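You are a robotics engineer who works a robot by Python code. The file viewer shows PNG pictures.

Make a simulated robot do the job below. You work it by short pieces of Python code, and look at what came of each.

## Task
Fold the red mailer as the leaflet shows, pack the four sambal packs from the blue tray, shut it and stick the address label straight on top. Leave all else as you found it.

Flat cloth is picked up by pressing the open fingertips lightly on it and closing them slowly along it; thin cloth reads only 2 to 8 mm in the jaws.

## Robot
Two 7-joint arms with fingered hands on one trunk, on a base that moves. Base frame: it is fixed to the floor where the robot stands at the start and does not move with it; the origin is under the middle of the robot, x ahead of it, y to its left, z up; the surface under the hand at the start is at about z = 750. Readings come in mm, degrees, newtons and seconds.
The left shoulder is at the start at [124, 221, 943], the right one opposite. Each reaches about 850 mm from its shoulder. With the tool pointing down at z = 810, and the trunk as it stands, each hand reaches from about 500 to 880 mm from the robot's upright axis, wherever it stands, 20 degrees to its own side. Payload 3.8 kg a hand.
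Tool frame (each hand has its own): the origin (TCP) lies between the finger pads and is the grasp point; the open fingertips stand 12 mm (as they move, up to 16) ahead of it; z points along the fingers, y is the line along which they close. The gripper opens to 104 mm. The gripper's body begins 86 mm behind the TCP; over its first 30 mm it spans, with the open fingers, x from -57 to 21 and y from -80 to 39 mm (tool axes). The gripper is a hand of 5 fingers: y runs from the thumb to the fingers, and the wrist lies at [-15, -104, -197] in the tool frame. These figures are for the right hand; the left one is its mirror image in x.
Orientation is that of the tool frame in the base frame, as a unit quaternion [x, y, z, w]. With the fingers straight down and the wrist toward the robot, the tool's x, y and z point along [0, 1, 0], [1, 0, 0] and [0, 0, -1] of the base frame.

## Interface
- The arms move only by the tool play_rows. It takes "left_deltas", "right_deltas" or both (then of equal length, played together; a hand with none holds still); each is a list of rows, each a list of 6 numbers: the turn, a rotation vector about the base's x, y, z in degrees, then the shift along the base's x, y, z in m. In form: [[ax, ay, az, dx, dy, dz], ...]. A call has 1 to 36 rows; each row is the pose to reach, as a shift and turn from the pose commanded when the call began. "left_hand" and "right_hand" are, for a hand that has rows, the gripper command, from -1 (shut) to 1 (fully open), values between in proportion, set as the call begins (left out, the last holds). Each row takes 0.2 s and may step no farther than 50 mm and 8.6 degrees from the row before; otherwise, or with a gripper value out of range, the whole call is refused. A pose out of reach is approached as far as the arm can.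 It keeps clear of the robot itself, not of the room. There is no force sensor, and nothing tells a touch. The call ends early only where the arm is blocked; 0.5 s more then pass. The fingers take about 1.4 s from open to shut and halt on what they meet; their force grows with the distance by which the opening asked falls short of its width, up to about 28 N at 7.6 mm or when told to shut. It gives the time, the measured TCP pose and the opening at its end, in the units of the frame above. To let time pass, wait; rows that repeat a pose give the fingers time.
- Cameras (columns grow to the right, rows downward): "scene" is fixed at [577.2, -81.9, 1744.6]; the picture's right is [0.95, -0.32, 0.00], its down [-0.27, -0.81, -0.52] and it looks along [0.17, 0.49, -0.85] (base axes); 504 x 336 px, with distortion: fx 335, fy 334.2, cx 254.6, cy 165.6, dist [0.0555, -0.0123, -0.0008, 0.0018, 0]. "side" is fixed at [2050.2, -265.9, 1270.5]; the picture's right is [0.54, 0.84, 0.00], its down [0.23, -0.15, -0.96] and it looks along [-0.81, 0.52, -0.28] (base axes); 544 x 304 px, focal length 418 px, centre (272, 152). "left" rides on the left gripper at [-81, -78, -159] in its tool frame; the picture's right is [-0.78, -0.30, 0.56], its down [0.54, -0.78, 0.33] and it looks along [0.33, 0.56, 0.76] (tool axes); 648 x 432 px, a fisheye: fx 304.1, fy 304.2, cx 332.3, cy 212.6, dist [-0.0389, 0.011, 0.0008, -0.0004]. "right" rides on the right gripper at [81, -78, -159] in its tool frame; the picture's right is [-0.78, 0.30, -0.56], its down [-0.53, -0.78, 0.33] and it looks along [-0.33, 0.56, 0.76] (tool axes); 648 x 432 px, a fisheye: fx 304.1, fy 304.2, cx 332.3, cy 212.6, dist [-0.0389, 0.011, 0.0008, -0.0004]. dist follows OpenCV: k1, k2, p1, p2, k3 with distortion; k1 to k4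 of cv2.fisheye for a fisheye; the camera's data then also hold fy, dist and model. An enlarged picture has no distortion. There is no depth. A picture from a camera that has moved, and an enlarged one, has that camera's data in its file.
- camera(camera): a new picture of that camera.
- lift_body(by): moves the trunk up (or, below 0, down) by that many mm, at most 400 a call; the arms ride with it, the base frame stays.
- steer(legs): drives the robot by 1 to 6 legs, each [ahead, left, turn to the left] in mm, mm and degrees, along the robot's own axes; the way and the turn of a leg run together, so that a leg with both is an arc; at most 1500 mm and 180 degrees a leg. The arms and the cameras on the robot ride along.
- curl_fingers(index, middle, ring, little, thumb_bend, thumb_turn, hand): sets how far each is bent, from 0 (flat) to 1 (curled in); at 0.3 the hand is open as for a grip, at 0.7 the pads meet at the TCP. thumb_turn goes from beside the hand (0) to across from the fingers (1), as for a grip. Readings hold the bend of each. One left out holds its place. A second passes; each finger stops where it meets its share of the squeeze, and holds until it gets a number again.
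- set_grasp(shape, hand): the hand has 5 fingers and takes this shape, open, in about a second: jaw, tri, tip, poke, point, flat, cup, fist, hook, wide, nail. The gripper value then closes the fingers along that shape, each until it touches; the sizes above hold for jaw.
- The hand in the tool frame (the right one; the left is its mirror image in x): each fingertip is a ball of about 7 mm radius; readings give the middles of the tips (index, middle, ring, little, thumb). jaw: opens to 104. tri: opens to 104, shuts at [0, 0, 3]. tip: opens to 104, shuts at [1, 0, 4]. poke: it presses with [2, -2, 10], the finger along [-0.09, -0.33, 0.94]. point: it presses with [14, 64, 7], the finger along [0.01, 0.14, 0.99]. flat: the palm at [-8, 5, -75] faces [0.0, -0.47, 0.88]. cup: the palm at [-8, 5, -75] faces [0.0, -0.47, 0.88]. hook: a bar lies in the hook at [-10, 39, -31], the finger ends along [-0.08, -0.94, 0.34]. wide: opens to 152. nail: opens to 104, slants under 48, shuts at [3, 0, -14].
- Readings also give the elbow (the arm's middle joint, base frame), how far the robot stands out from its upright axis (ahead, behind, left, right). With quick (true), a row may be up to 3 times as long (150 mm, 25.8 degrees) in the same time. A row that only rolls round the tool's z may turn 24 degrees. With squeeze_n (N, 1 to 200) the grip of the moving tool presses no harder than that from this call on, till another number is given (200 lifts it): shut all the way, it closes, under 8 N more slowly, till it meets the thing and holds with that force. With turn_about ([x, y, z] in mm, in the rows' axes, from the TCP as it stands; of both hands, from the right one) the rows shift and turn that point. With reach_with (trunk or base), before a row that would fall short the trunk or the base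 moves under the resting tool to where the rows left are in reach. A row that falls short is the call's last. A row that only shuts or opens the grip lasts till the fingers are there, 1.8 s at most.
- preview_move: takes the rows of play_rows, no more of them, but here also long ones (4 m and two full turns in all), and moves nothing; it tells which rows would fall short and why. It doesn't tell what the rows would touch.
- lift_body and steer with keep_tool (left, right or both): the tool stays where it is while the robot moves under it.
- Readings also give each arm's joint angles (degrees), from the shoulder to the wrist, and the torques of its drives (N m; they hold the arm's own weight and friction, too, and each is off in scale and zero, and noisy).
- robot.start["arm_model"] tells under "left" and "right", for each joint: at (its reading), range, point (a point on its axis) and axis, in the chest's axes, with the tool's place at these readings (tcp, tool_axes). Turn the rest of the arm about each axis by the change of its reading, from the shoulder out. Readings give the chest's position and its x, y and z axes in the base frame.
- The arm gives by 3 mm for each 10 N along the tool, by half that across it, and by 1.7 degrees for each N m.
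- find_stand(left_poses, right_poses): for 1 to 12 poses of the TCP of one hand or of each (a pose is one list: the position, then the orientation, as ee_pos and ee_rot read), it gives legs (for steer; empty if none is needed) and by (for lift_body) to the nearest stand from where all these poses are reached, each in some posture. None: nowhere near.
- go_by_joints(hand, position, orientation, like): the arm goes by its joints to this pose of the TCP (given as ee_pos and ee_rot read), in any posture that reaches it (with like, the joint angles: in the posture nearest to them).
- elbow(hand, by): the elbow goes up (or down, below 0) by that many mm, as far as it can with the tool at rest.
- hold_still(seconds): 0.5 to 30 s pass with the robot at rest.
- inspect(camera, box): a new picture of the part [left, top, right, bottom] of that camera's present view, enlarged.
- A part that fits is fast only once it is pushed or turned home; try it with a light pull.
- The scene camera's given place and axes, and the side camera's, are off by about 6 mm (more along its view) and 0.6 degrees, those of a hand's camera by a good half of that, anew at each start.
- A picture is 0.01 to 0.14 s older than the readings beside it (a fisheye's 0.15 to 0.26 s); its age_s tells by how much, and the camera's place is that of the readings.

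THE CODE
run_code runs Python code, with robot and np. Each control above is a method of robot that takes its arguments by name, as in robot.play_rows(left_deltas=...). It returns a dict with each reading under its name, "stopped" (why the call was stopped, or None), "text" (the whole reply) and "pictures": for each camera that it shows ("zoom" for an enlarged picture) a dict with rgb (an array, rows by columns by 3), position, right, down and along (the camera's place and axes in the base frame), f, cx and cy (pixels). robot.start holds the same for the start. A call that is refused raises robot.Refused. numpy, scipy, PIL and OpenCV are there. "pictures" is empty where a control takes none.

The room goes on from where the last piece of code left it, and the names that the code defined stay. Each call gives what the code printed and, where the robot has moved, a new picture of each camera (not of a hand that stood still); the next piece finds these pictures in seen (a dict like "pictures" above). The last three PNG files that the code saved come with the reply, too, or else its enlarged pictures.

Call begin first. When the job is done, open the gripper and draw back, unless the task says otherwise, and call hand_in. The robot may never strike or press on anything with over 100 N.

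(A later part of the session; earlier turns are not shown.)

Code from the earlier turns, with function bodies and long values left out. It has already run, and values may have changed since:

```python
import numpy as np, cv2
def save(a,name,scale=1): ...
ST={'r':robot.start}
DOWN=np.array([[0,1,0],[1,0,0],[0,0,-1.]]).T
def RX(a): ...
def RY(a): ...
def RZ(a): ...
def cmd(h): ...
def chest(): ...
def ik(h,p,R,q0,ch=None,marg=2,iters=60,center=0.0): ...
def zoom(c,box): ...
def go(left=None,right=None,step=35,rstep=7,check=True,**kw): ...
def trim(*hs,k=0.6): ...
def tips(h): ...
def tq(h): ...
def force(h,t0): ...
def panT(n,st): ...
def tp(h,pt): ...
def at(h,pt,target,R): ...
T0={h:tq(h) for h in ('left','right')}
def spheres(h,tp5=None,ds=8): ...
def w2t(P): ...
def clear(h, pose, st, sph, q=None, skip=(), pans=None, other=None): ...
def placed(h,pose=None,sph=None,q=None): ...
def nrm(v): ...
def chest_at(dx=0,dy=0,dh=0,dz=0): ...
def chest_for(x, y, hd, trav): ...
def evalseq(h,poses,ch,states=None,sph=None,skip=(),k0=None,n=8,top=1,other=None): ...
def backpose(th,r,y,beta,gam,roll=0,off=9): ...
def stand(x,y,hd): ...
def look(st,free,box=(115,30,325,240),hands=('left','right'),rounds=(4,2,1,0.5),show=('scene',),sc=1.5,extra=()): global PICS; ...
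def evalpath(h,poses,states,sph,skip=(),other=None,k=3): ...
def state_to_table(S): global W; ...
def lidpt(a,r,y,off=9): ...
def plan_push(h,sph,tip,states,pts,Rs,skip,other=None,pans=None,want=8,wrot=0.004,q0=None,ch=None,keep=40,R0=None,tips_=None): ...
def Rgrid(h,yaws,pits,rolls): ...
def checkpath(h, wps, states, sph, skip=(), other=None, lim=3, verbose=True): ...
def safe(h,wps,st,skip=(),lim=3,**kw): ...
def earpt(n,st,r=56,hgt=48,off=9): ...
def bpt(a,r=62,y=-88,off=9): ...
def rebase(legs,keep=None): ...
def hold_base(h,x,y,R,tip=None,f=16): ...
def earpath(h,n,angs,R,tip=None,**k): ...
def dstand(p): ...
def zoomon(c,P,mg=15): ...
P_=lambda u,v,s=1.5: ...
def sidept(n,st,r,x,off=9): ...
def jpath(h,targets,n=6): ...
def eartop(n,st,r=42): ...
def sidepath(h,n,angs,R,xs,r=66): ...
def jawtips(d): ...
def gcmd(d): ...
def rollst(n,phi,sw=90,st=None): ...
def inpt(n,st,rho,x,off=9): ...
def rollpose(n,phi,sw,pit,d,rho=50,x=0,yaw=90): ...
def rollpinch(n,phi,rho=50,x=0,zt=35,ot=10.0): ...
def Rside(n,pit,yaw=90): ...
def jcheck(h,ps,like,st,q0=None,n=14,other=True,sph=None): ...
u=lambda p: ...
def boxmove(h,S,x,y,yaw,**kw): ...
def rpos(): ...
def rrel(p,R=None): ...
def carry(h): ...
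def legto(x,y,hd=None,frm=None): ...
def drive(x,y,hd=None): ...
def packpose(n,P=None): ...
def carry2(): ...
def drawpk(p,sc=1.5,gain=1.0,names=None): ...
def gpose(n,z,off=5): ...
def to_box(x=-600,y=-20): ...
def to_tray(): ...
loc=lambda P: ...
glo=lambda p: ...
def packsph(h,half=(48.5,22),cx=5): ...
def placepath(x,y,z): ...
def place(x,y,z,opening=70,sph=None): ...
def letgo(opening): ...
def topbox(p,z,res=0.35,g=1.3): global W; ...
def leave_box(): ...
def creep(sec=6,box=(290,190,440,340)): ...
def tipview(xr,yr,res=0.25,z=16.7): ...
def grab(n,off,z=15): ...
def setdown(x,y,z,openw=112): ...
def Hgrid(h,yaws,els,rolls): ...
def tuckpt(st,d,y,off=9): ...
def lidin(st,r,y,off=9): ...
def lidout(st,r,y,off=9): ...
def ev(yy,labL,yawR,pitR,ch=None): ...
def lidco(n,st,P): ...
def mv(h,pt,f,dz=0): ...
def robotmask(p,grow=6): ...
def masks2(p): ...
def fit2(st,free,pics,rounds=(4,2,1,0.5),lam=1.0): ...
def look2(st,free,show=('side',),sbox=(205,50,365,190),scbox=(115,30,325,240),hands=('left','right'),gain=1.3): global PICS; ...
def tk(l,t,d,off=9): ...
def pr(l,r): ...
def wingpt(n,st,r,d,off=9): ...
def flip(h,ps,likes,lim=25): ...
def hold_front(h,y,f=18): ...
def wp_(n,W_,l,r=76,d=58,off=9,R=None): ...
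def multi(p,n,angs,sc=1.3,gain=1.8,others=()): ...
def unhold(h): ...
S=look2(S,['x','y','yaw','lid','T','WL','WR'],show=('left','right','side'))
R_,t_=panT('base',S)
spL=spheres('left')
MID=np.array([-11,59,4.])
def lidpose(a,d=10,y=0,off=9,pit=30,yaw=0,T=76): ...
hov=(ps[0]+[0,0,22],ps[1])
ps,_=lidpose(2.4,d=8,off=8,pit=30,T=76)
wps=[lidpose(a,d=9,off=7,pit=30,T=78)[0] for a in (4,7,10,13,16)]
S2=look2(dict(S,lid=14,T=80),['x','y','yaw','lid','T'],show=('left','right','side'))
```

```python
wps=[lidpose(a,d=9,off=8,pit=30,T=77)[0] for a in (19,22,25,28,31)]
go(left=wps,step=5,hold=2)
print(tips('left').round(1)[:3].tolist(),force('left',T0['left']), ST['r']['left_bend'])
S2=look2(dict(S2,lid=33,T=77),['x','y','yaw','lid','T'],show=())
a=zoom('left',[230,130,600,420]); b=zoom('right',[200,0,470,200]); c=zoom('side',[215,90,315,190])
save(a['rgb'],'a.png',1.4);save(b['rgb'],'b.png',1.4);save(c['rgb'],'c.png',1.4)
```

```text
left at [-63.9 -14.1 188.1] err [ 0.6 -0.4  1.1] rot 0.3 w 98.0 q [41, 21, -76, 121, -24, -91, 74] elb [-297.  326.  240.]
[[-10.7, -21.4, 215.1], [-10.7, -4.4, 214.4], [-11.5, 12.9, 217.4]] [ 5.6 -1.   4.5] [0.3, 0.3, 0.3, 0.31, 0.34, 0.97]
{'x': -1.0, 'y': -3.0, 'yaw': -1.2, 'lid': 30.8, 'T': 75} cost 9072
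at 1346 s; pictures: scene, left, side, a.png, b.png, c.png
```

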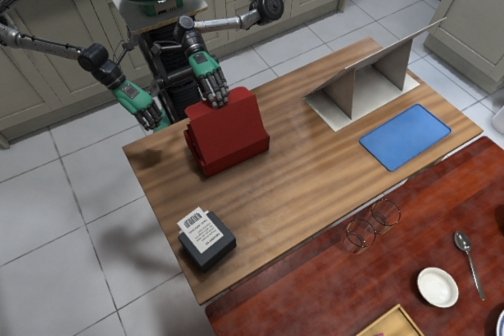

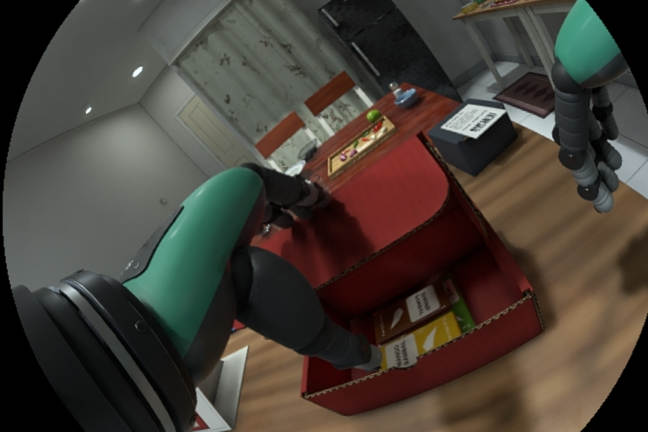

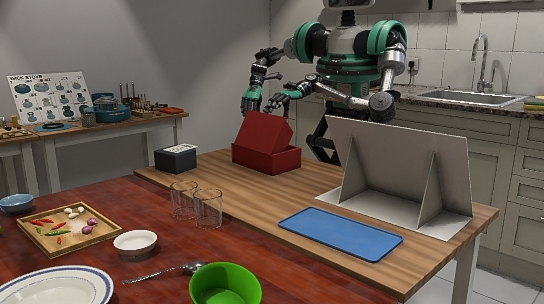

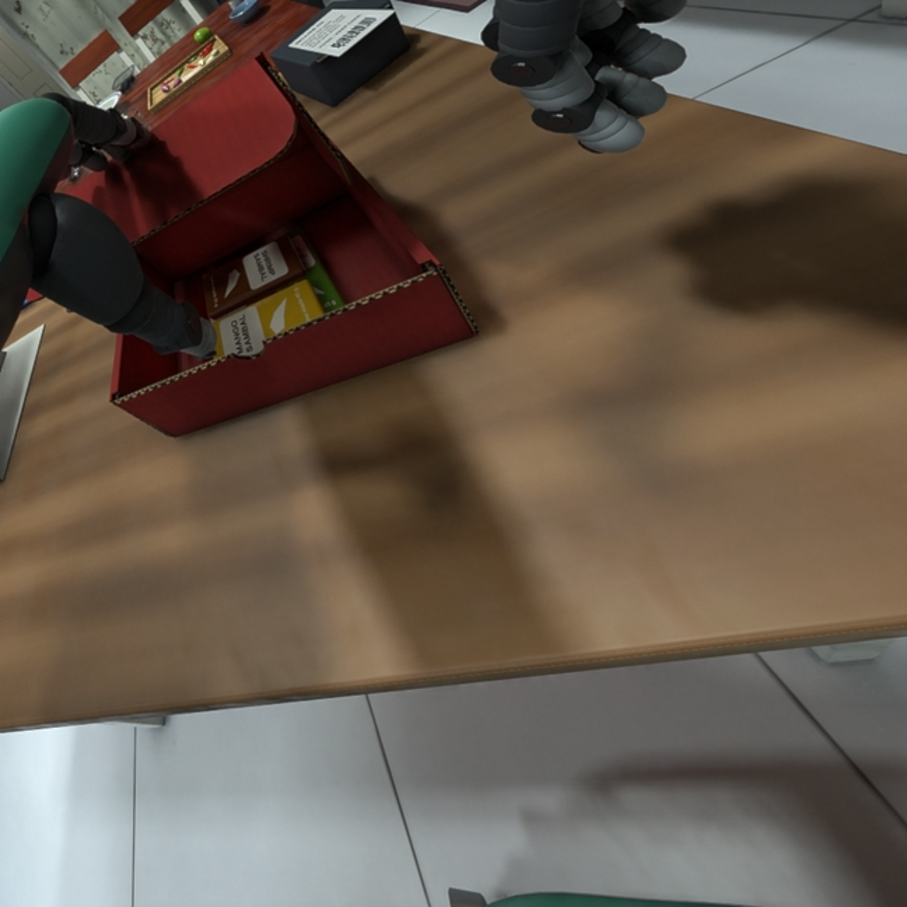

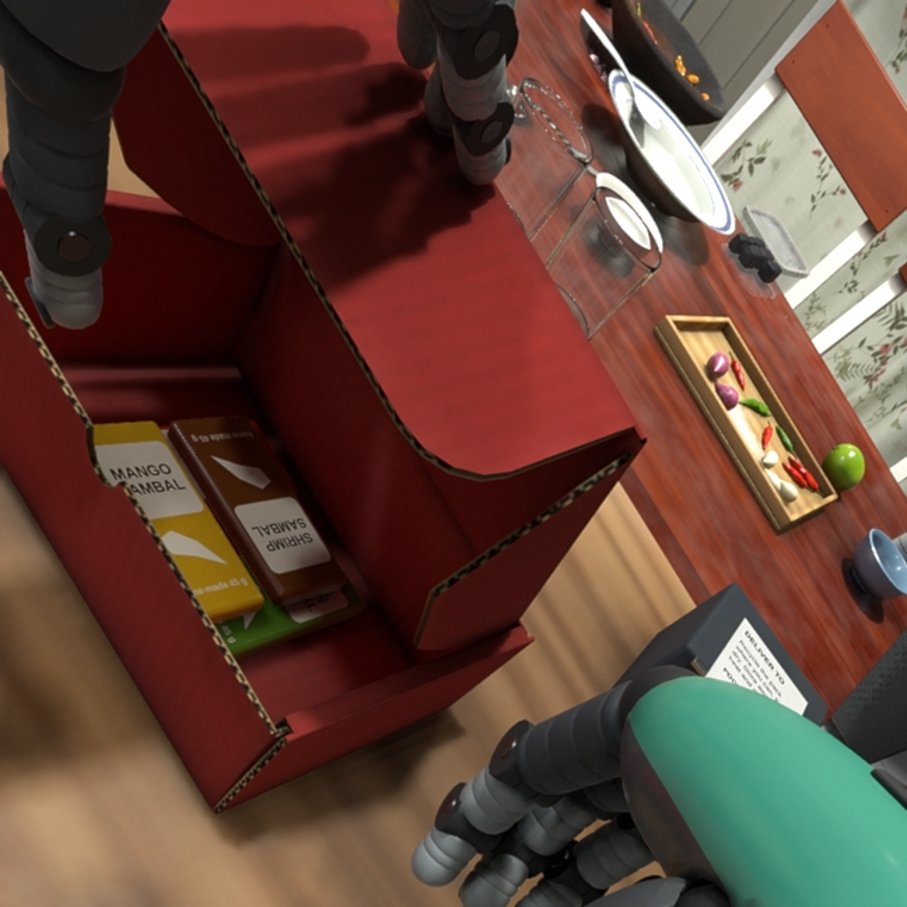

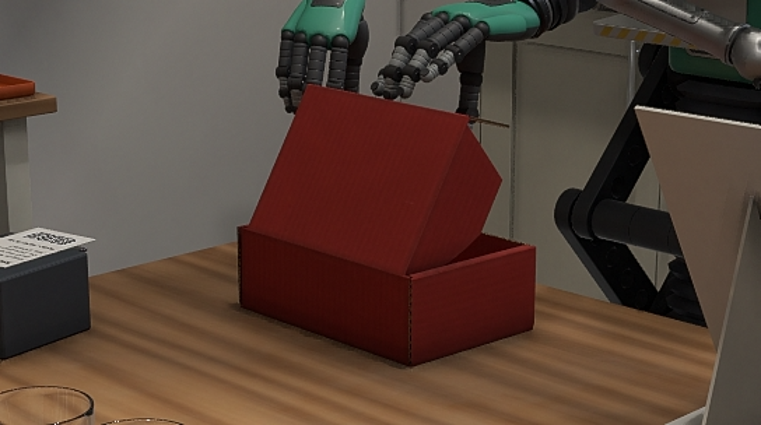

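```python
wps=[lidpose(a,d=9,off=8,pit=30,T=77)[0] for a in (34,37,40,43,46)]
go(left=wps,step=5,hold=2)
print(tips('left').round(1)[:3].tolist(),force('left',T0['left']), ST['r']['left_bend'])
S2=look2(dict(S2,lid=46,T=77),['x','y','yaw','lid','T'],show=('right',))
b=zoom('right',[200,0,470,200]); c=zoom('side',[215,90,315,190])
save(b['rgb'],'b.png',1.4);save(c['rgb'],'c.png',1.4)
```

```text
left at [-97.3 -13.7 161.3] err [-1.4 -0.7  1.5] rot 0.5 w 97.5 q [37, 23, -80, 122, -30, -92, 77] elb [-317.  330.  227.]
[[-44.2, -21.4, 188.5], [-45.1, -4.0, 187.1], [-44.8, 12.9, 190.8]] [ 5.3 -2.9  5.4] [0.3, 0.31, 0.3, 0.31, 0.34, 0.97]
{'x': -1.5, 'y': -3.5, 'yaw': -1.5, 'lid': 47.5, 'T': 74.2} cost 3856
at 1348 s; pictures: scene, left, side, o0.png, b.png, c.png
```

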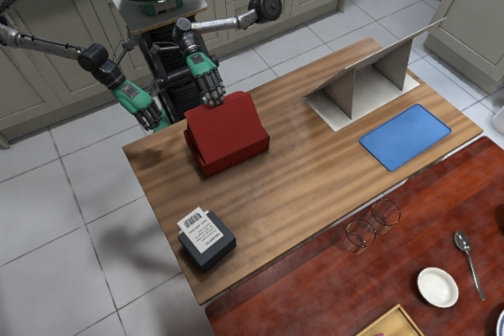

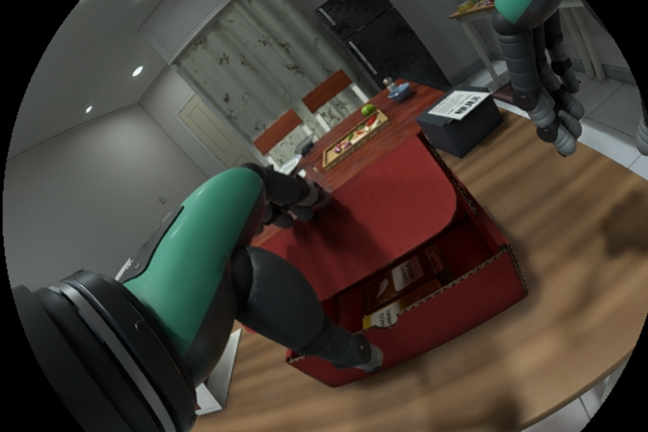

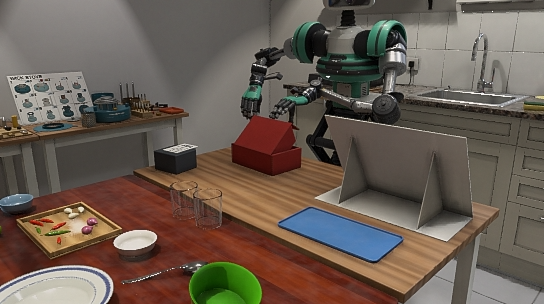

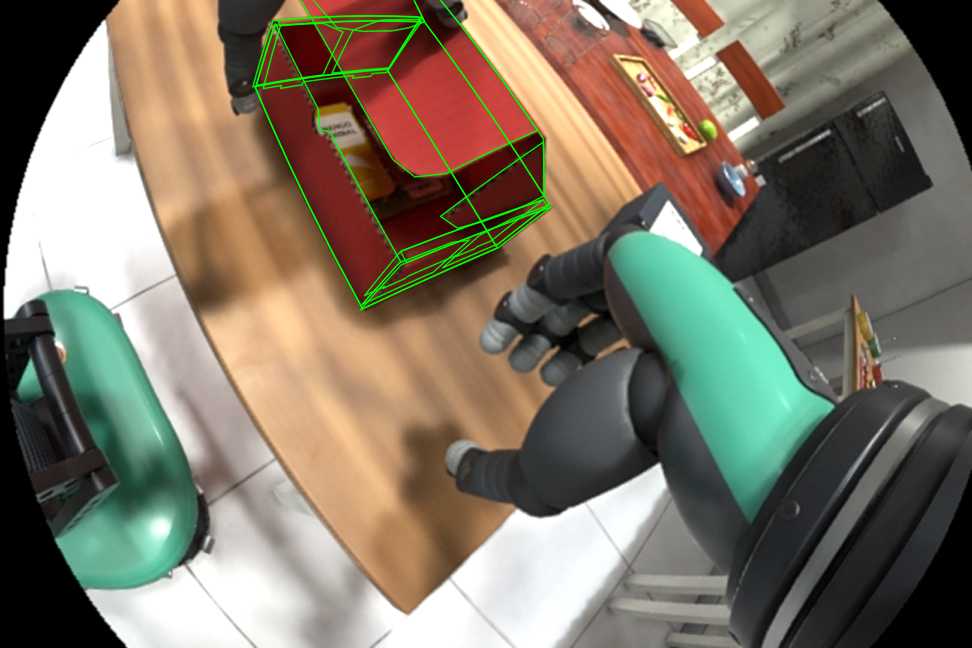

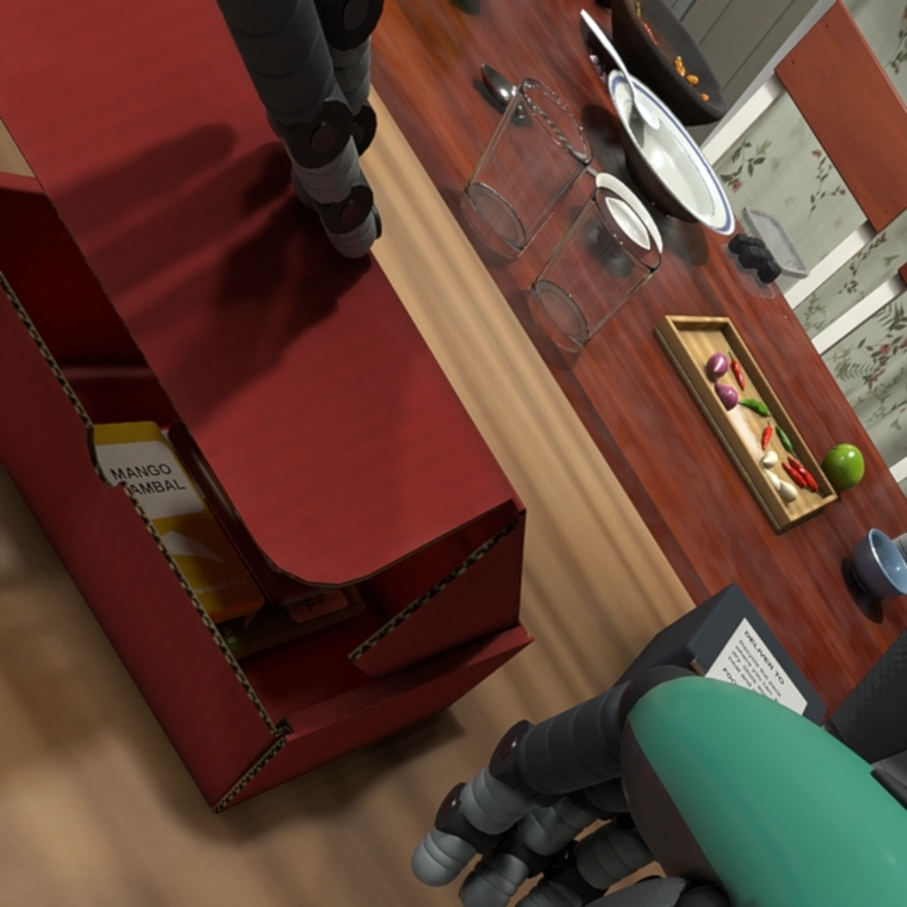

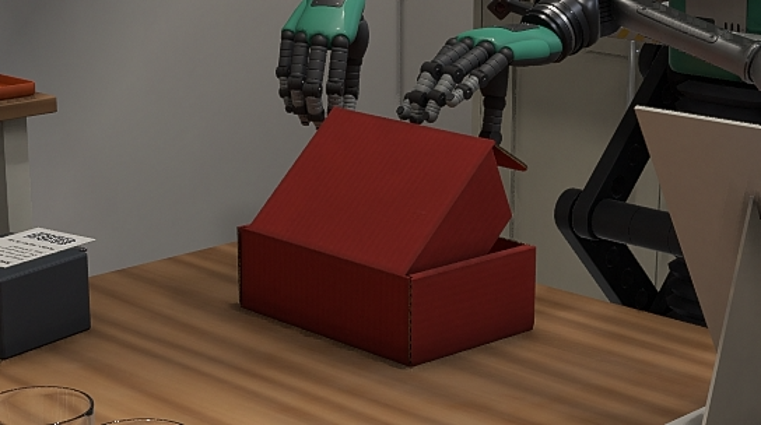

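```python
S.update(x=-1,y=-3.5,yaw=-1.3,lid=47.5,T=74)
R_,t_=panT('base',S)
def pinch(a,T,r=128,d=47,y=-25,yaw=0,offf=9,offt=9):
    st=dict(S,lid=a,T=T)
    Fp=lidout(st,r,y,offf); Tp=tuckpt(st,d,y,offt)
    v=(Fp-Tp)@R_; pit=np.degrees(np.arctan2(v[2],v[0])); D=np.hypot(v[0],v[2])
    best=None
    for dd in np.arange(30,119.1,0.5):
        J=jawtips(dd); R=R_@RY(-pit)@RZ(yaw)@DOWN
        w=(R@(tp('left',J[1])-tp('left',J[4])))@R_
        e=abs(np.hypot(w[0],w[2])-D)
        if best is None or e<best[0]: best=(e,dd,np.degrees(np.arctan2(w[2],w[0])))
    dd=best[1]; pit2=2*pit-best[2]; R=R_@RY(-pit2)@RZ(yaw)@DOWN; J=jawtips(dd)
    return at('left',J[1],Fp,R),dd,st,pit2
q=np.array(ST['r']['left_joint angles'],float)
for y,yaw in ((-25,0),(-25,-12),(0,-12)):
  print('y',y,'yaw',yaw)
  for a,T in ((34,74),(50,74),(54,90),(58,108),(63,108),(67,108)):
    ps,dd,st,pit=pinch(a,T,y=y,yaw=yaw)
    q,ep,er,_=ik('left',*ps,q,center=0.05)
    sp=spheres('left',np.array([tp('left',j) for j in jawtips(dd)]))
    print(a,T,'d',dd,'pit %.0f'%pit,ps[0].round(),q.round(),round(ep,1),clear('left',ps,st,sp,q=q)[:5])
```

```text
y -25 yaw 0
34 74 d 67.0 pit -4 [-22. -39. 198.] [ 54.   7. -59.  98.  20. -99.  59.] 0.0 [(-0.5, 't2', 'T'), (0.2, 'm2', 'lid'), (27.3, 'l2', 'WR'), (112.6, 't2', 'F'), (115.7, 'palm', 'WL')]
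50 74 d 67.0 pit 12 [-51. -38. 167.] [ 46.  14. -69. 110.  -1. -94.  68.] 0.0 [(-0.5, 't2', 'T'), (0.2, 'm2', 'lid'), (27.3, 'l2', 'WR'), (70.1, 't2', 'F'), (96.3, 'r2', 'IR')]
54 90 d 63.5 pit 27 [-53. -38. 152.] [ 36.  15. -73. 112. -26. -86.  71.] 0.0 [(-0.5, 't2', 'T'), (0.2, 'm2', 'lid'), (25.5, 'l2', 'WR'), (47.9, 't2', 'F'), (83.3, 't2', 'IR')]
58 108 d 58.5 pit 44 [-52. -38. 139.] [ 25.  16. -73. 106. -55. -75.  81.] 0.0 [(-0.5, 't2', 'T'), (0.2, 'm2', 'lid'), (23.7, 'l2', 'WR'), (29.0, 't2', 'F'), (73.0, 't2', 'IR')]
63 108 d 58.5 pit 49 [-57. -38. 127.] [ 18.  14. -70. 103. -67. -69.  85.] 0.0 [(-0.5, 't2', 'T'), (0.2, 'm2', 'lid'), (15.9, 't2', 'F'), (23.7, 'l2', 'WR'), (68.2, 't2', 'IR')]
67 108 d 58.5 pit 53 [-60. -38. 118.] [ 14.  13. -69.  99. -76. -66.  90.] 0.0 [(-0.5, 't2', 'T'), (0.2, 'm2', 'lid'), (5.4, 't2', 'F'), (23.7, 'l2', 'WR'), (65.7, 't2', 'IR')]
y -25 yaw -12
34 74 d 66.0 pit -4 [-23. -32. 198.] [ 42.   3. -45. 101.  12. -97.  36.] 0.0 [(-3.4, 'm2', 'lid'), (-0.6, 't2', 'T'), (24.4, 'l2', 'WR'), (112.6, 't2', 'F'), (113.3, 'palm', 'WL')]
50 74 d 66.0 pit 12 [-52. -31. 167.] [ 33.  12. -56. 114.  -5. -86.  45.] 0.0 [(-3.4, 'm2', 'lid'), (-0.6, 't2', 'T'), (24.4, 'l2', 'WR'), (70.1, 't2', 'F'), (95.2, 'r2', 'IR')]
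54 90 d 62.5 pit 27 [-54. -32. 152.] [ 25.  16. -62. 116. -26. -74.  52.] 0.0 [(-4.3, 'r2', 'lid'), (-0.5, 't2', 'T'), (23.0, 'l2', 'WR'), (47.9, 't2', 'F'), (87.4, 'r2', 'IR')]
58 108 d 57.5 pit 44 [-53. -32. 138.] [ 17.  18. -65. 110. -55. -61.  66.] 0.0 [(-5.7, 'r2', 'lid'), (-5.3, 'l2', 'T'), (21.9, 'l2', 'WR'), (29.0, 't2', 'F'), (79.3, 'r2', 'IR')]
63 108 d 57.5 pit 49 [-58. -32. 126.] [ 13.  17. -65. 107. -66. -57.  73.] 0.0 [(-5.7, 'r2', 'lid'), (-5.3, 'l2', 'T'), (15.9, 't2', 'F'), (21.9, 'l2', 'WR'), (69.9, 'l2', 'IR')]
67 108 d 57.5 pit 53 [-60. -32. 117.] [ 12.  17. -65. 103. -75. -56.  79.] 0.0 [(-5.7, 'r2', 'lid'), (-5.3, 'l2', 'T'), (5.4, 't2', 'F'), (21.9, 'l2', 'WR'), (61.5, 'l2', 'IR')]
y 0 yaw -12
34 74 d 66.0 pit -4 [-22.  -7. 198.] [ 40.   5. -42. 104.  13. -98.  34.] 0.0 [(-3.4, 'm2', 'lid'), (-0.6, 't2', 'T'), (48.1, 'l2', 'WR'), (95.4, 'palm', 'WL'), (112.9, 't2', 'F')]
50 74 d 66.0 pit 12 [-51.  -6. 167.] [ 30.  15. -53. 117.  -4. -85.  42.] 0.0 [(-3.4, 'm2', 'lid'), (-0.6, 't2', 'T'), (48.1, 'l2', 'WR'), (70.5, 't2', 'F'), (95.4, 'palm', 'WL')]
54 90 d 62.5 pit 27 [-53.  -7. 152.] [ 22.  19. -58. 119. -25. -71.  49.] 0.0 [(-4.3, 'r2', 'lid'), (-0.5, 't2', 'T'), (47.3, 'l2', 'WR'), (48.6, 't2', 'F'), (93.3, 'palm', 'WL')]
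58 108 d 57.5 pit 44 [-53.  -7. 138.] [ 13.  21. -61. 114. -55. -58.  65.] 0.0 [(-5.7, 'r2', 'lid'), (-5.3, 'l2', 'T'), (30.2, 't2', 'F'), (46.6, 'l2', 'WR'), (91.4, 'palm', 'WL')]
63 108 d 57.5 pit 49 [-57.  -7. 126.] [ 10.  21. -61. 110. -66. -54.  72.] 0.0 [(-5.7, 'r2', 'lid'), (-5.3, 'l2', 'T'), (17.7, 't2', 'F'), (46.6, 'l2', 'WR'), (83.1, 'l2', 'IR')]
67 108 d 57.5 pit 53 [-60.  -7. 117.] [  9.  21. -62. 107. -75. -54.  80.] 0.0 [(-5.7, 'r2', 'lid'), (-5.3, 'l2', 'T'), (8.2, 't2', 'F'), (46.6, 'l2', 'WR'), (76.1, 'l2', 'IR')]
at 1348 s; pictures: none, as the robot has not moved
```

```python
import itertools
seq=[(34,74),(50,74),(58,108),(67,108)]
oth=[];q=np.array(ST['r']['left_joint angles'],float)
for a,T in seq:
    ps,dd,st,pit=pinch(a,T)
    q,ep,er,_=ik('left',*ps,q,center=0.05)
    sp=spheres('left',jawtips(dd))
    print(a,T,clear('left',ps,st,sp,q=q)[:4])
    oth.append((st,placed('left',ps,sp,q)))
res=[]
qr=np.array(ST['r']['right_joint angles'],float)
spR=spheres('right',jawtips(119))
for yb in (-50,-70,-90):
  for yaw,pit,rol in itertools.product((30,45,60,75,90),(0,20,35),(0,-15,15,-30)):
    R=R_@RZ(yaw)@RY(-pit)@RX(rol)@DOWN
    ps=at('right',jawtips(119)[0],np.array([87.5,yb,40])@R_.T+t_,R)
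    q,ep,er,_=ik('right',*ps,qr,center=0.1)
    if ep>1: continue
    m=[]
    for st,o in oth[::3]+oth[1:2]:
        c=[x for x in clear('right',ps,st,spR,q=q,other=o) if not (x[2] in('B','BER','BEL','base') and x[1][0]=='i')]
        m.append(c[0])
    res.append((min(m),yb,yaw,pit,rol,q.round().tolist()))
res.sort(key=lambda x:-x[0][0])
for r in res[:25]: print(r)
```

```text
34 74 [(-0.5, 't2', 'T'), (0.2, 'm2', 'lid'), (57.4, 'i2', 'WR'), (94.5, 'l2', 'WL')]
50 74 [(-0.5, 't2', 'T'), (0.2, 'm2', 'lid'), (57.4, 'i2', 'WR'), (70.1, 't2', 'F')]
58 108 [(-0.5, 't2', 'T'), (0.2, 'm2', 'lid'), (29.0, 't2', 'F'), (57.3, 'i2', 'WR')]
67 108 [(-0.5, 't2', 'T'), (0.2, 'm2', 'lid'), (5.4, 't2', 'F'), (57.3, 'i2', 'WR')]
((7.3, 'i0', 'lid'), -50, 75, 0, 15, [65.0, 9.0, -35.0, 17.0, 76.0, -79.0, -77.0])
((7.3, 'i0', 'lid'), -70, 75, 0, 15, [66.0, 10.0, -33.0, 14.0, 75.0, -80.0, -79.0])
((3.5, 'i0', 'lid'), -50, 60, 0, 15, [49.0, 24.0, -41.0, 54.0, 81.0, -68.0, -48.0])
((3.5, 'i0', 'lid'), -70, 60, 0, 15, [49.0, 26.0, -40.0, 54.0, 82.0, -69.0, -50.0])
((3.5, 'i0', 'lid'), -90, 60, 0, 15, [49.0, 27.0, -39.0, 53.0, 83.0, -70.0, -52.0])
((0.7, 'i0', 'lid'), -50, 90, 0, 0, [60.0, 15.0, -44.0, 33.0, 82.0, -75.0, -88.0])
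((0.7, 'i0', 'lid'), -70, 90, 0, 0, [60.0, 16.0, -43.0, 32.0, 82.0, -76.0, -89.0])
((0.7, 'i0', 'lid'), -90, 90, 0, 0, [61.0, 18.0, -43.0, 31.0, 82.0, -77.0, -92.0])
((-0.4, 'i0', 'lid'), -50, 45, 0, 15, [40.0, 30.0, -40.0, 72.0, 72.0, -59.0, -25.0])
((-0.4, 'i0', 'lid'), -70, 45, 0, 15, [40.0, 32.0, -39.0, 71.0, 74.0, -59.0, -27.0])
((-0.4, 'i0', 'lid'), -90, 45, 0, 15, [39.0, 33.0, -38.0, 71.0, 76.0, -60.0, -29.0])
((-2.4, 'i0', 'lid'), -50, 75, 0, 0, [50.0, 25.0, -44.0, 58.0, 78.0, -66.0, -63.0])
((-2.4, 'i0', 'lid'), -70, 75, 0, 0, [49.0, 27.0, -43.0, 58.0, 80.0, -67.0, -65.0])
((-2.4, 'i0', 'lid'), -90, 75, 0, 0, [49.0, 28.0, -42.0, 57.0, 81.0, -68.0, -67.0])
((-4.4, 'i0', 'lid'), -70, 30, 0, 15, [33.0, 35.0, -38.0, 84.0, 60.0, -53.0, -2.0])
((-4.4, 'i0', 'WR'), -90, 30, 0, 15, [32.0, 37.0, -37.0, 84.0, 62.0, -53.0, -5.0])
((-5.1, 'i0', 'lid'), -50, 60, 0, 0, [43.0, 31.0, -44.0, 73.0, 69.0, -58.0, -40.0])
((-5.1, 'i0', 'lid'), -70, 60, 0, 0, [42.0, 33.0, -43.0, 73.0, 71.0, -59.0, -42.0])
((-5.1, 'i0', 'lid'), -90, 60, 0, 0, [41.0, 34.0, -42.0, 73.0, 73.0, -59.0, -45.0])
((-7.2, 'i0', 'lid'), -70, 45, 0, 0, [36.0, 35.0, -43.0, 84.0, 56.0, -54.0, -17.0])
((-7.2, 'i0', 'lid'), -90, 45, 0, 0, [36.0, 37.0, -41.0, 84.0, 59.0, -54.0, -19.0])
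((-7.8, 't2', 'table'), -50, 75, 20, 0, [43.0, 22.0, -31.0, 48.0, 95.0, -65.0, -88.0])
((-7.8, 't2', 'table'), -70, 75, 20, 0, [43.0, 23.0, -30.0, 46.0, 95.0, -66.0, -89.0])
((-8.0, 't2', 'table'), -50, 60, 20, 15, [40.0, 22.0, -29.0, 49.0, 95.0, -64.0, -72.0])
((-8.0, 't2', 'table'), -70, 60, 20, 15, [41.0, 23.0, -28.0, 47.0, 96.0, -66.0, -74.0])
at 1348 s; pictures: none, as the robot has not moved
```

```python
wps=[lidpose(a,d=9,off=8,pit=30,T=77)[0] for a in (49,52)]
go(left=wps,step=5,hold=3,quiet=True)
print(tips('left').round(1)[:3].tolist(),force('left',T0['left']))
wps=[lidpose(a,d=9,off=o,pit=30,T=76)[0] for a,o in ((48,8),(44,8),(40,8),(36,9),(32,10),(28,14),(25,22))]
go(left=wps,step=7,hold=4)
S2=look2(dict(S,lid=35,T=74),['x','y','yaw','lid','T'],show=('right','left','side'))
```

```text
[[-55.2, -18.9, 174.0], [-55.5, -1.7, 174.3], [-56.0, 15.4, 176.3]] [ 6.8 -2.1  3.5]
left at [-52.9 -11.9 209.9] err [1.  1.4 0.5] rot 0.2 w 98.1 q [43, 21, -73, 122, -21, -92, 71] elb [-290.  321.  244.]
{'x': 1, 'y': -4.0, 'yaw': -1.3, 'lid': 33.0, 'T': 72.5} cost 9996
at 1354 s; pictures: scene, left, side, o0.png, o1.png, o2.png
```

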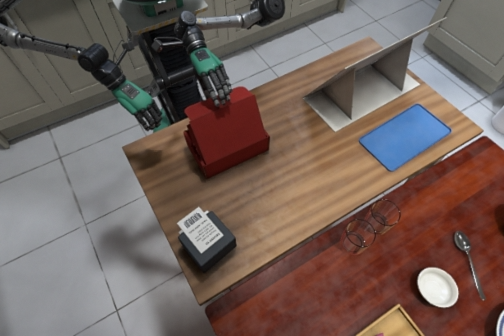

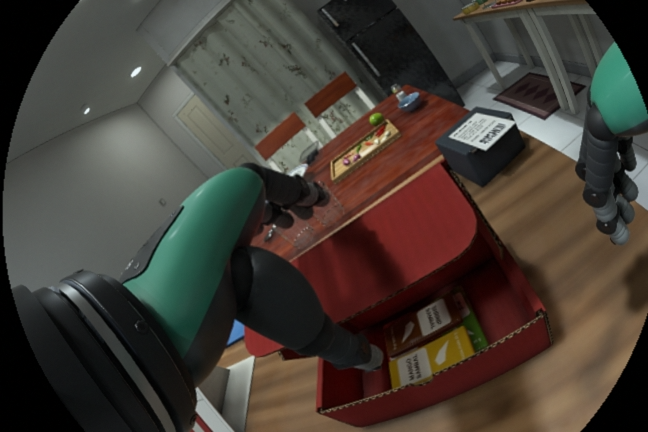

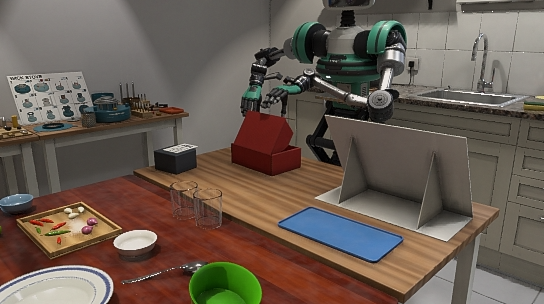

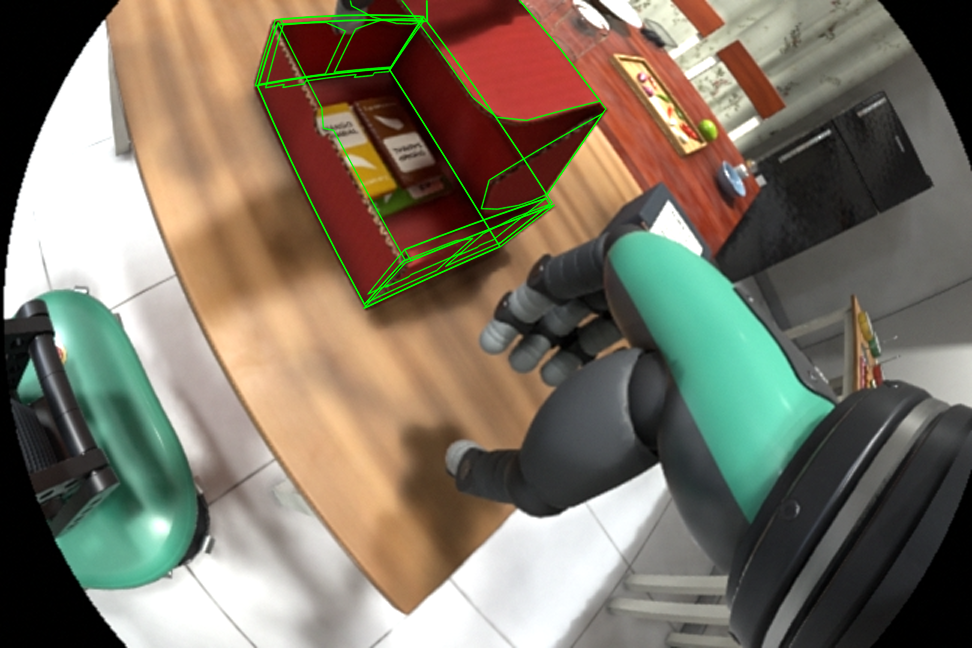

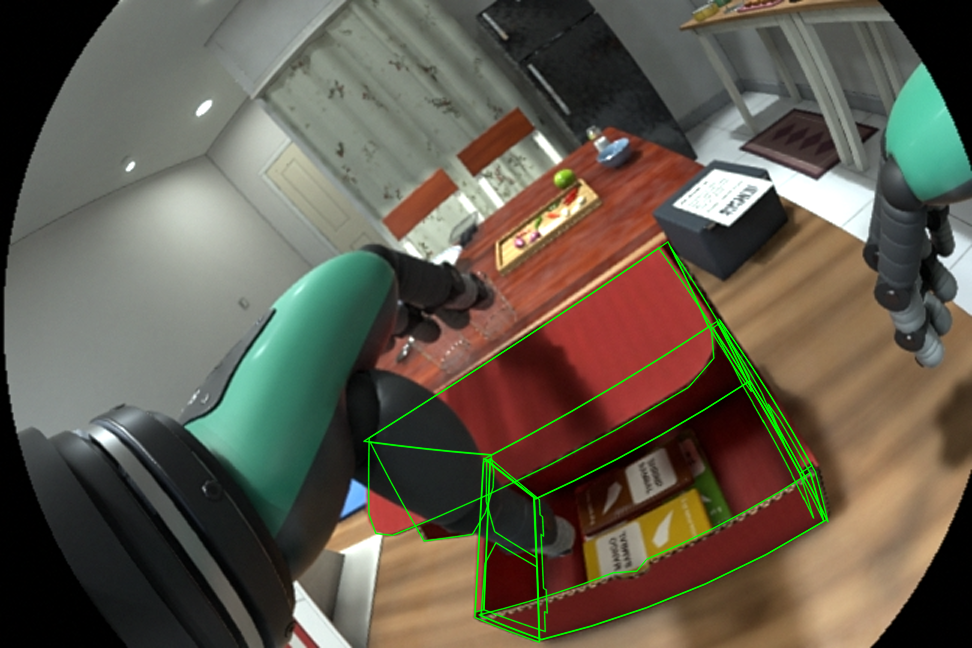

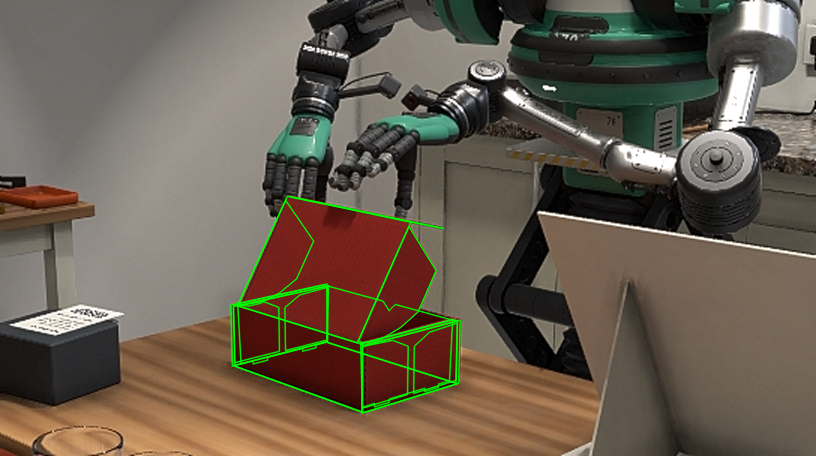

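```python
S.update(x=-0.5,y=-3.7,yaw=-1.3,lid=33,T=73)
R_,t_=panT('base',S)
ps,dd,st,pit=pinch(33,73,offf=10,offt=13); print(dd,pit)
go(left=(cmd('left')[0]+[0,0,25],None),quiet=True)
go(left=(None,None),lh=gcmd(dd),hold=4,quiet=True)
sp=spheres('left',jawtips(dd))
w=[(ps[0]+[3,0,35],ps[1]),(ps[0]+[2,0,8],ps[1])]
safe('left',w,S,lim=3,step=15,hold=2)
trim('left')
print(np.array(ST['r']['left_fingertips']).round(1).tolist(), jawtips(dd).round(1).tolist())
T0['left']=tq('left')
go(left=ps,step=4,quiet=True,hold=1)
go(left=[pinch(a,73,offf=8.5,offt=13)[0] for a in (35,38,41,44,47,50)],step=5,hold=2)
print(tips('left').round(1).tolist(),force('left',T0['left']))
S2=look2(dict(S,lid=50,T=74),['x','y','yaw','lid','T'],show=('right',))
b=zoom('right',[200,0,470,200]); c=zoom('side',[215,90,315,190])
save(b['rgb'],'b.png',1.4);save(c['rgb'],'c.png',1.4)
```

```text
69.5 -8.430307688244158
left path [(22.7, 't2', 'T'), (7.4, 'm2', 'lid')] q [ 73.  13. -74.  94.  42. -93.  71.]
left at [-17.8 -39.3 209.7] err [-0.4 -0.  -0.6] rot 0.3 w 53.6 q [63, 9, -63, 94, 32, -99, 63] elb [-213.  269.  324.]
[[-6.1, 33.6, 3.0], [11.4, 34.1, 3.6], [28.3, 34.9, 1.2], [43.0, 37.1, -12.8], [0.4, -34.8, 2.7]] [[6.0, 34.2, 3.5], [-11.0, 34.2, 4.0], [-27.5, 35.2, 0.0], [-42.5, 34.6, -15.7], [0.0, -35.2, 2.5]]
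left at [-49.3 -38.4 167.6] err [ 2.1  0.2 -1.1] rot 0.3 w 54.0 q [57, 16, -76, 109, 12, -94, 76] elb [-237.  297.  295.]
[[-15.7, -45.1, 169.2], [-14.8, -27.7, 168.7], [-14.0, -10.8, 171.3], [-13.4, 3.9, 185.5], [-83.4, -37.3, 160.2]] [0.8 0.4 3.7]
{'x': -0.5, 'y': -4.7, 'yaw': -1.9, 'lid': 49.8, 'T': 72.5} cost 2058
at 1363 s; pictures: scene, left, side, o0.png, b.png, c.png
```

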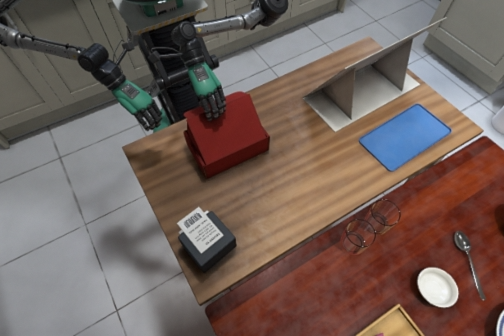

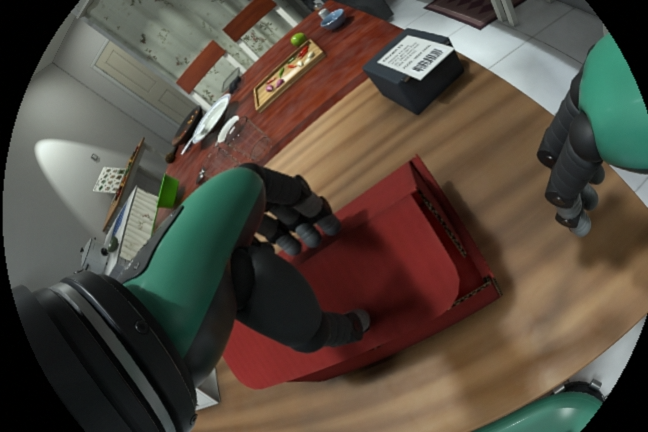

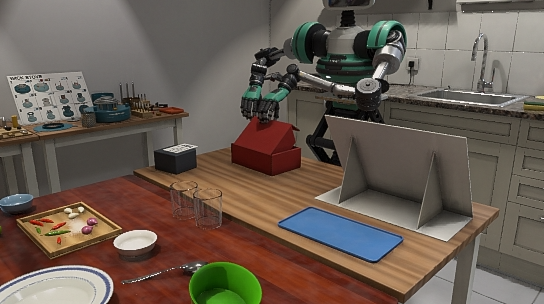

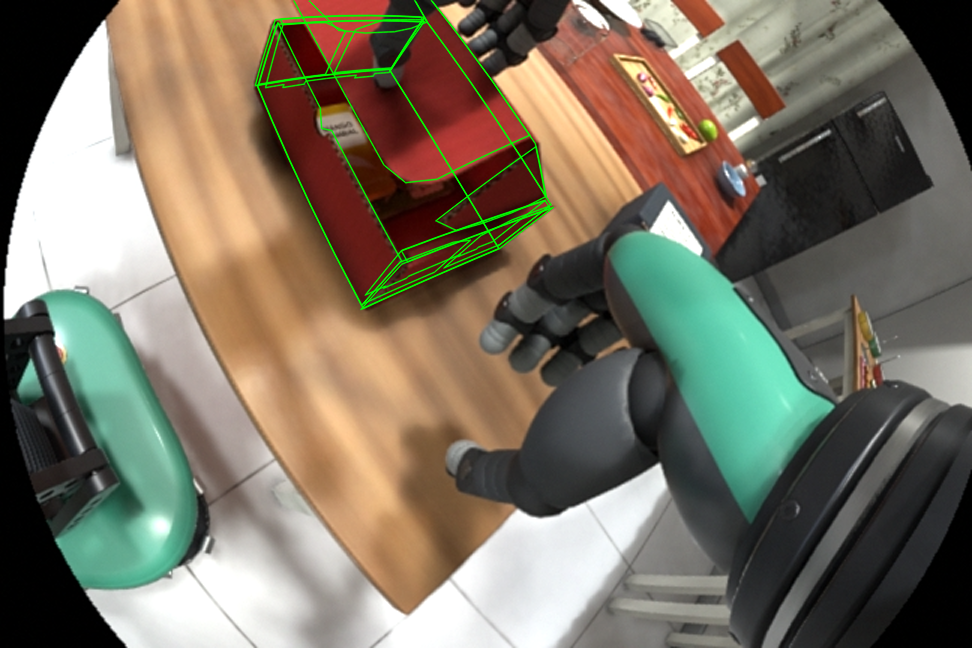

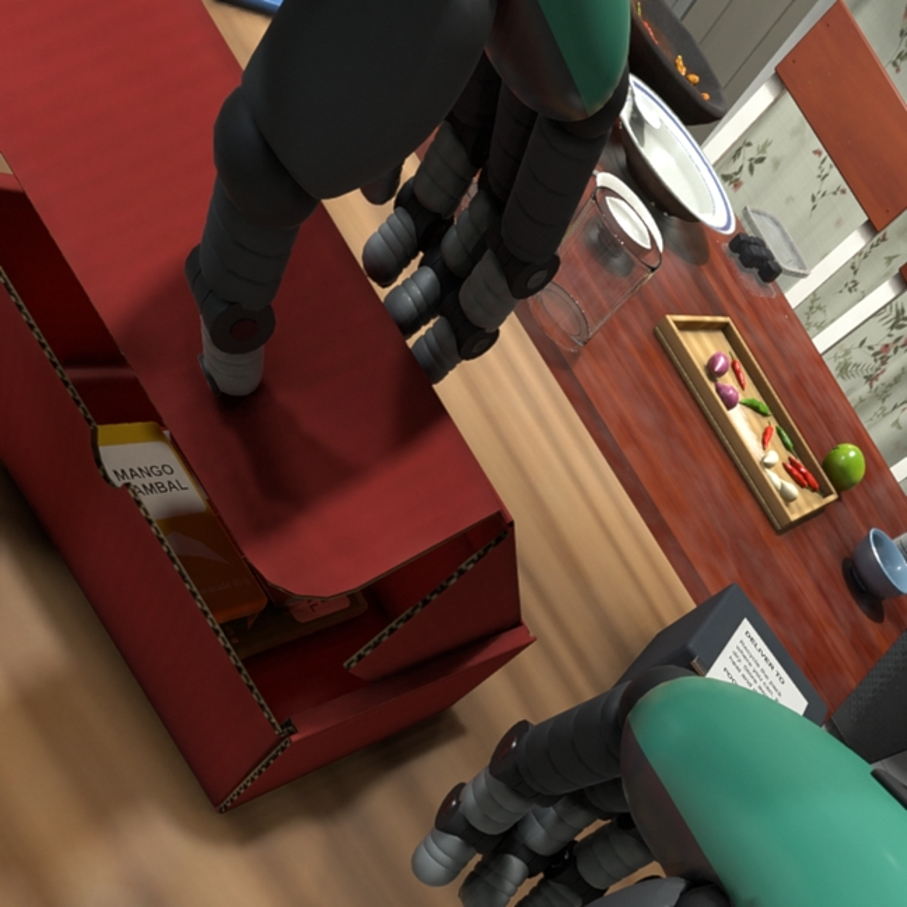

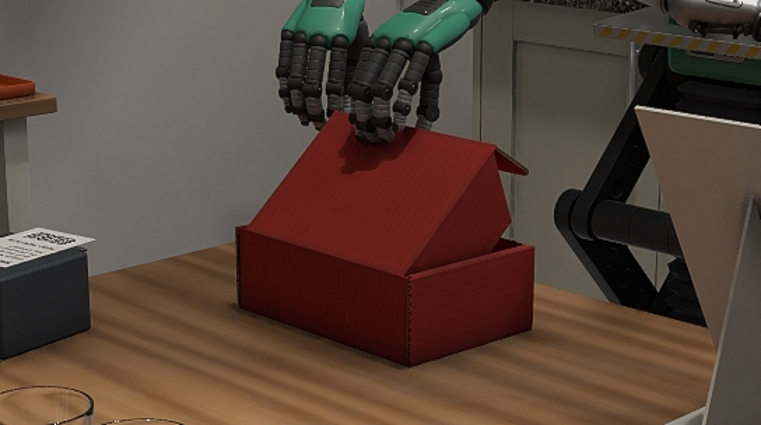

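```python
S.update(x=-0.5,y=-4.2,yaw=-1.7,lid=50,T=73)
R_,t_=panT('base',S)
spR=spheres('right',jawtips(119)); o=placed('left')
res=[]
for yb in (-55,-70):
  for yaw,pit,rol in itertools.product((35,45,55,65),(-10,0,8),(0,8,15,22)):
    R=R_@RZ(yaw)@RY(-pit)@RX(rol)@DOWN
    ps=at('right',jawtips(119)[0],np.array([87.5,yb,45])@R_.T+t_,R)
    q,ep,er,_=ik('right',*ps,qr,center=0.1)
    if ep>1: continue
    m=[]
    for st,oo in [(S,o)]+oth[2:]:
        c=[x for x in clear('right',ps,st,spR,q=q,other=oo) if not (x[2] in('B','BER','BEL','base') and x[1] in('i2',))]
        m+=c[:3]
    res.append((sorted(set(m))[:3],yb,yaw,pit,rol,q.round().tolist()))
res.sort(key=lambda x:-x[0][0][0])
for r in res[:14]: print(r)
```

```text
([(11.0, 'i1', 'lid'), (11.1, 'i1', 'lid'), (27.7, 'r2', 'table')], -55, 65, -10, 22, [63.0, 13.0, -44.0, 29.0, 78.0, -80.0, -52.0])
([(11.0, 'i1', 'lid'), (23.6, 'i0', 'WR'), (23.7, 'i0', 'WR')], -70, 65, -10, 22, [63.0, 15.0, -44.0, 28.0, 78.0, -81.0, -54.0])
([(9.3, 'i0', 'lid'), (20.4, 't0', 'WR'), (23.6, 't0', 'WR')], -55, 55, -10, 22, [55.0, 22.0, -44.0, 49.0, 78.0, -75.0, -35.0])
([(9.2, 'i0', 'lid'), (9.3, 'i0', 'lid'), (21.0, 'i0', 'WR')], -70, 55, -10, 22, [55.0, 23.0, -43.0, 49.0, 78.0, -76.0, -37.0])
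([(8.5, 'i0', 'lid'), (8.6, 'i0', 'lid'), (25.5, 't0', 'PR')], -55, 65, 0, 22, [58.0, 16.0, -39.0, 32.0, 84.0, -77.0, -60.0])
([(8.4, 'i0', 'lid'), (8.5, 'i0', 'lid'), (17.2, 'i0', 'WR')], -70, 65, 0, 22, [58.0, 17.0, -39.0, 31.0, 84.0, -78.0, -61.0])
([(7.5, 'i1', 'lid'), (7.6, 'i1', 'lid'), (24.8, 't0', 'WR')], -55, 65, -10, 15, [58.0, 20.0, -47.0, 46.0, 76.0, -76.0, -46.0])
([(7.5, 'i1', 'lid'), (22.9, 'i0', 'WR'), (23.0, 'i0', 'WR')], -70, 65, -10, 15, [57.0, 21.0, -46.0, 46.0, 77.0, -77.0, -48.0])
([(6.9, 'i0', 'lid'), (7.0, 'i0', 'lid'), (11.2, 't0', 'WR')], -55, 45, -10, 22, [49.0, 26.0, -43.0, 61.0, 74.0, -70.0, -20.0])
([(6.9, 'i0', 'lid'), (18.5, 'i0', 'WR'), (18.6, 'i0', 'WR')], -70, 45, -10, 22, [48.0, 28.0, -42.0, 61.0, 75.0, -71.0, -22.0])
([(6.5, 'i0', 'lid'), (19.1, 't2', 'table'), (21.1, 'i0', 'WR')], -55, 65, 8, 22, [56.0, 16.0, -35.0, 29.0, 89.0, -76.0, -69.0])
([(6.4, 'i0', 'lid'), (6.5, 'i0', 'lid'), (11.8, 'i0', 'WR')], -70, 65, 8, 22, [57.0, 17.0, -34.0, 27.0, 89.0, -78.0, -70.0])
([(6.0, 'i0', 'lid'), (6.1, 'i0', 'lid'), (15.8, 't0', 'WR')], -55, 55, -10, 15, [52.0, 25.0, -46.0, 59.0, 73.0, -72.0, -32.0])
([(6.0, 'i0', 'lid'), (21.2, 'i0', 'WR'), (21.3, 'i0', 'WR')], -70, 55, -10, 15, [52.0, 26.0, -45.0, 59.0, 74.0, -72.0, -33.0])
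at 1363 s; pictures: none, as the robot has not moved
```

```python
Rb=R_@RZ(55)@RY(10)@RX(20)@DOWN
IT=jawtips(119)[0]
g=lambda p:np.array(p,float)@R_.T+t_
go(right=(None,None),rh=1,hold=3,quiet=True)
w=[(np.array([-20,-235,175.]),RZ(42)@RY(4)@RX(8)@DOWN),at('right',IT,g([104,-110,140]),Rb),at('right',IT,g([100,-58,100]),Rb),at('right',IT,g([95,-55,45]),Rb),at('right',IT,g([89,-55,45]),Rb)]
safe('right',w[:4],S,lim=5,step=22,hold=1)
trim('right')
T0['right']=tq('right')
go(right=w[4],step=3,hold=2)
print(((tips('right')-t_)@R_).round(1).tolist(),force('right',T0['right']))
S2=look2(S,['x','y','yaw','lid','T'],show=('right',))
c=zoom('side',[205,80,315,190]);save(c['rgb'],'c.png',1.4)
```

```text
right path [(35.1, 'cam', 'other'), (51.4, 'i2', 'WR'), (21.6, 'i2', 'B'), (9.7, 'i2', 'B')] q [ 57.  22. -49.  48.  80. -73. -35.]
right at [  64.7 -112.6   55.4] err [ 1.2 -0.2 -0.6] rot 0.4 w 96.5 q [54, 20, -39, 48, 72, -76, -36] elb [-236. -275.  296.]
right at [  57.7 -113.5   56.9] err [ 0.1 -1.2  0.9] rot 0.3 w 96.5 q [52, 21, -39, 52, 72, -76, -34] elb [-239. -284.  294.]
[[89.4, -57.4, 45.8], [101.5, -66.9, 40.6], [114.5, -75.5, 37.8], [132.6, -87.6, 49.9], [26.4, -155.3, 66.2]] [-1.3 -0.6  0.4]
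{'x': -0.5, 'y': -4.7, 'yaw': -1.1, 'lid': 49.5, 'T': 72.0} cost 1777
at 1377 s; pictures: scene, right, side, o0.png, c.png
```

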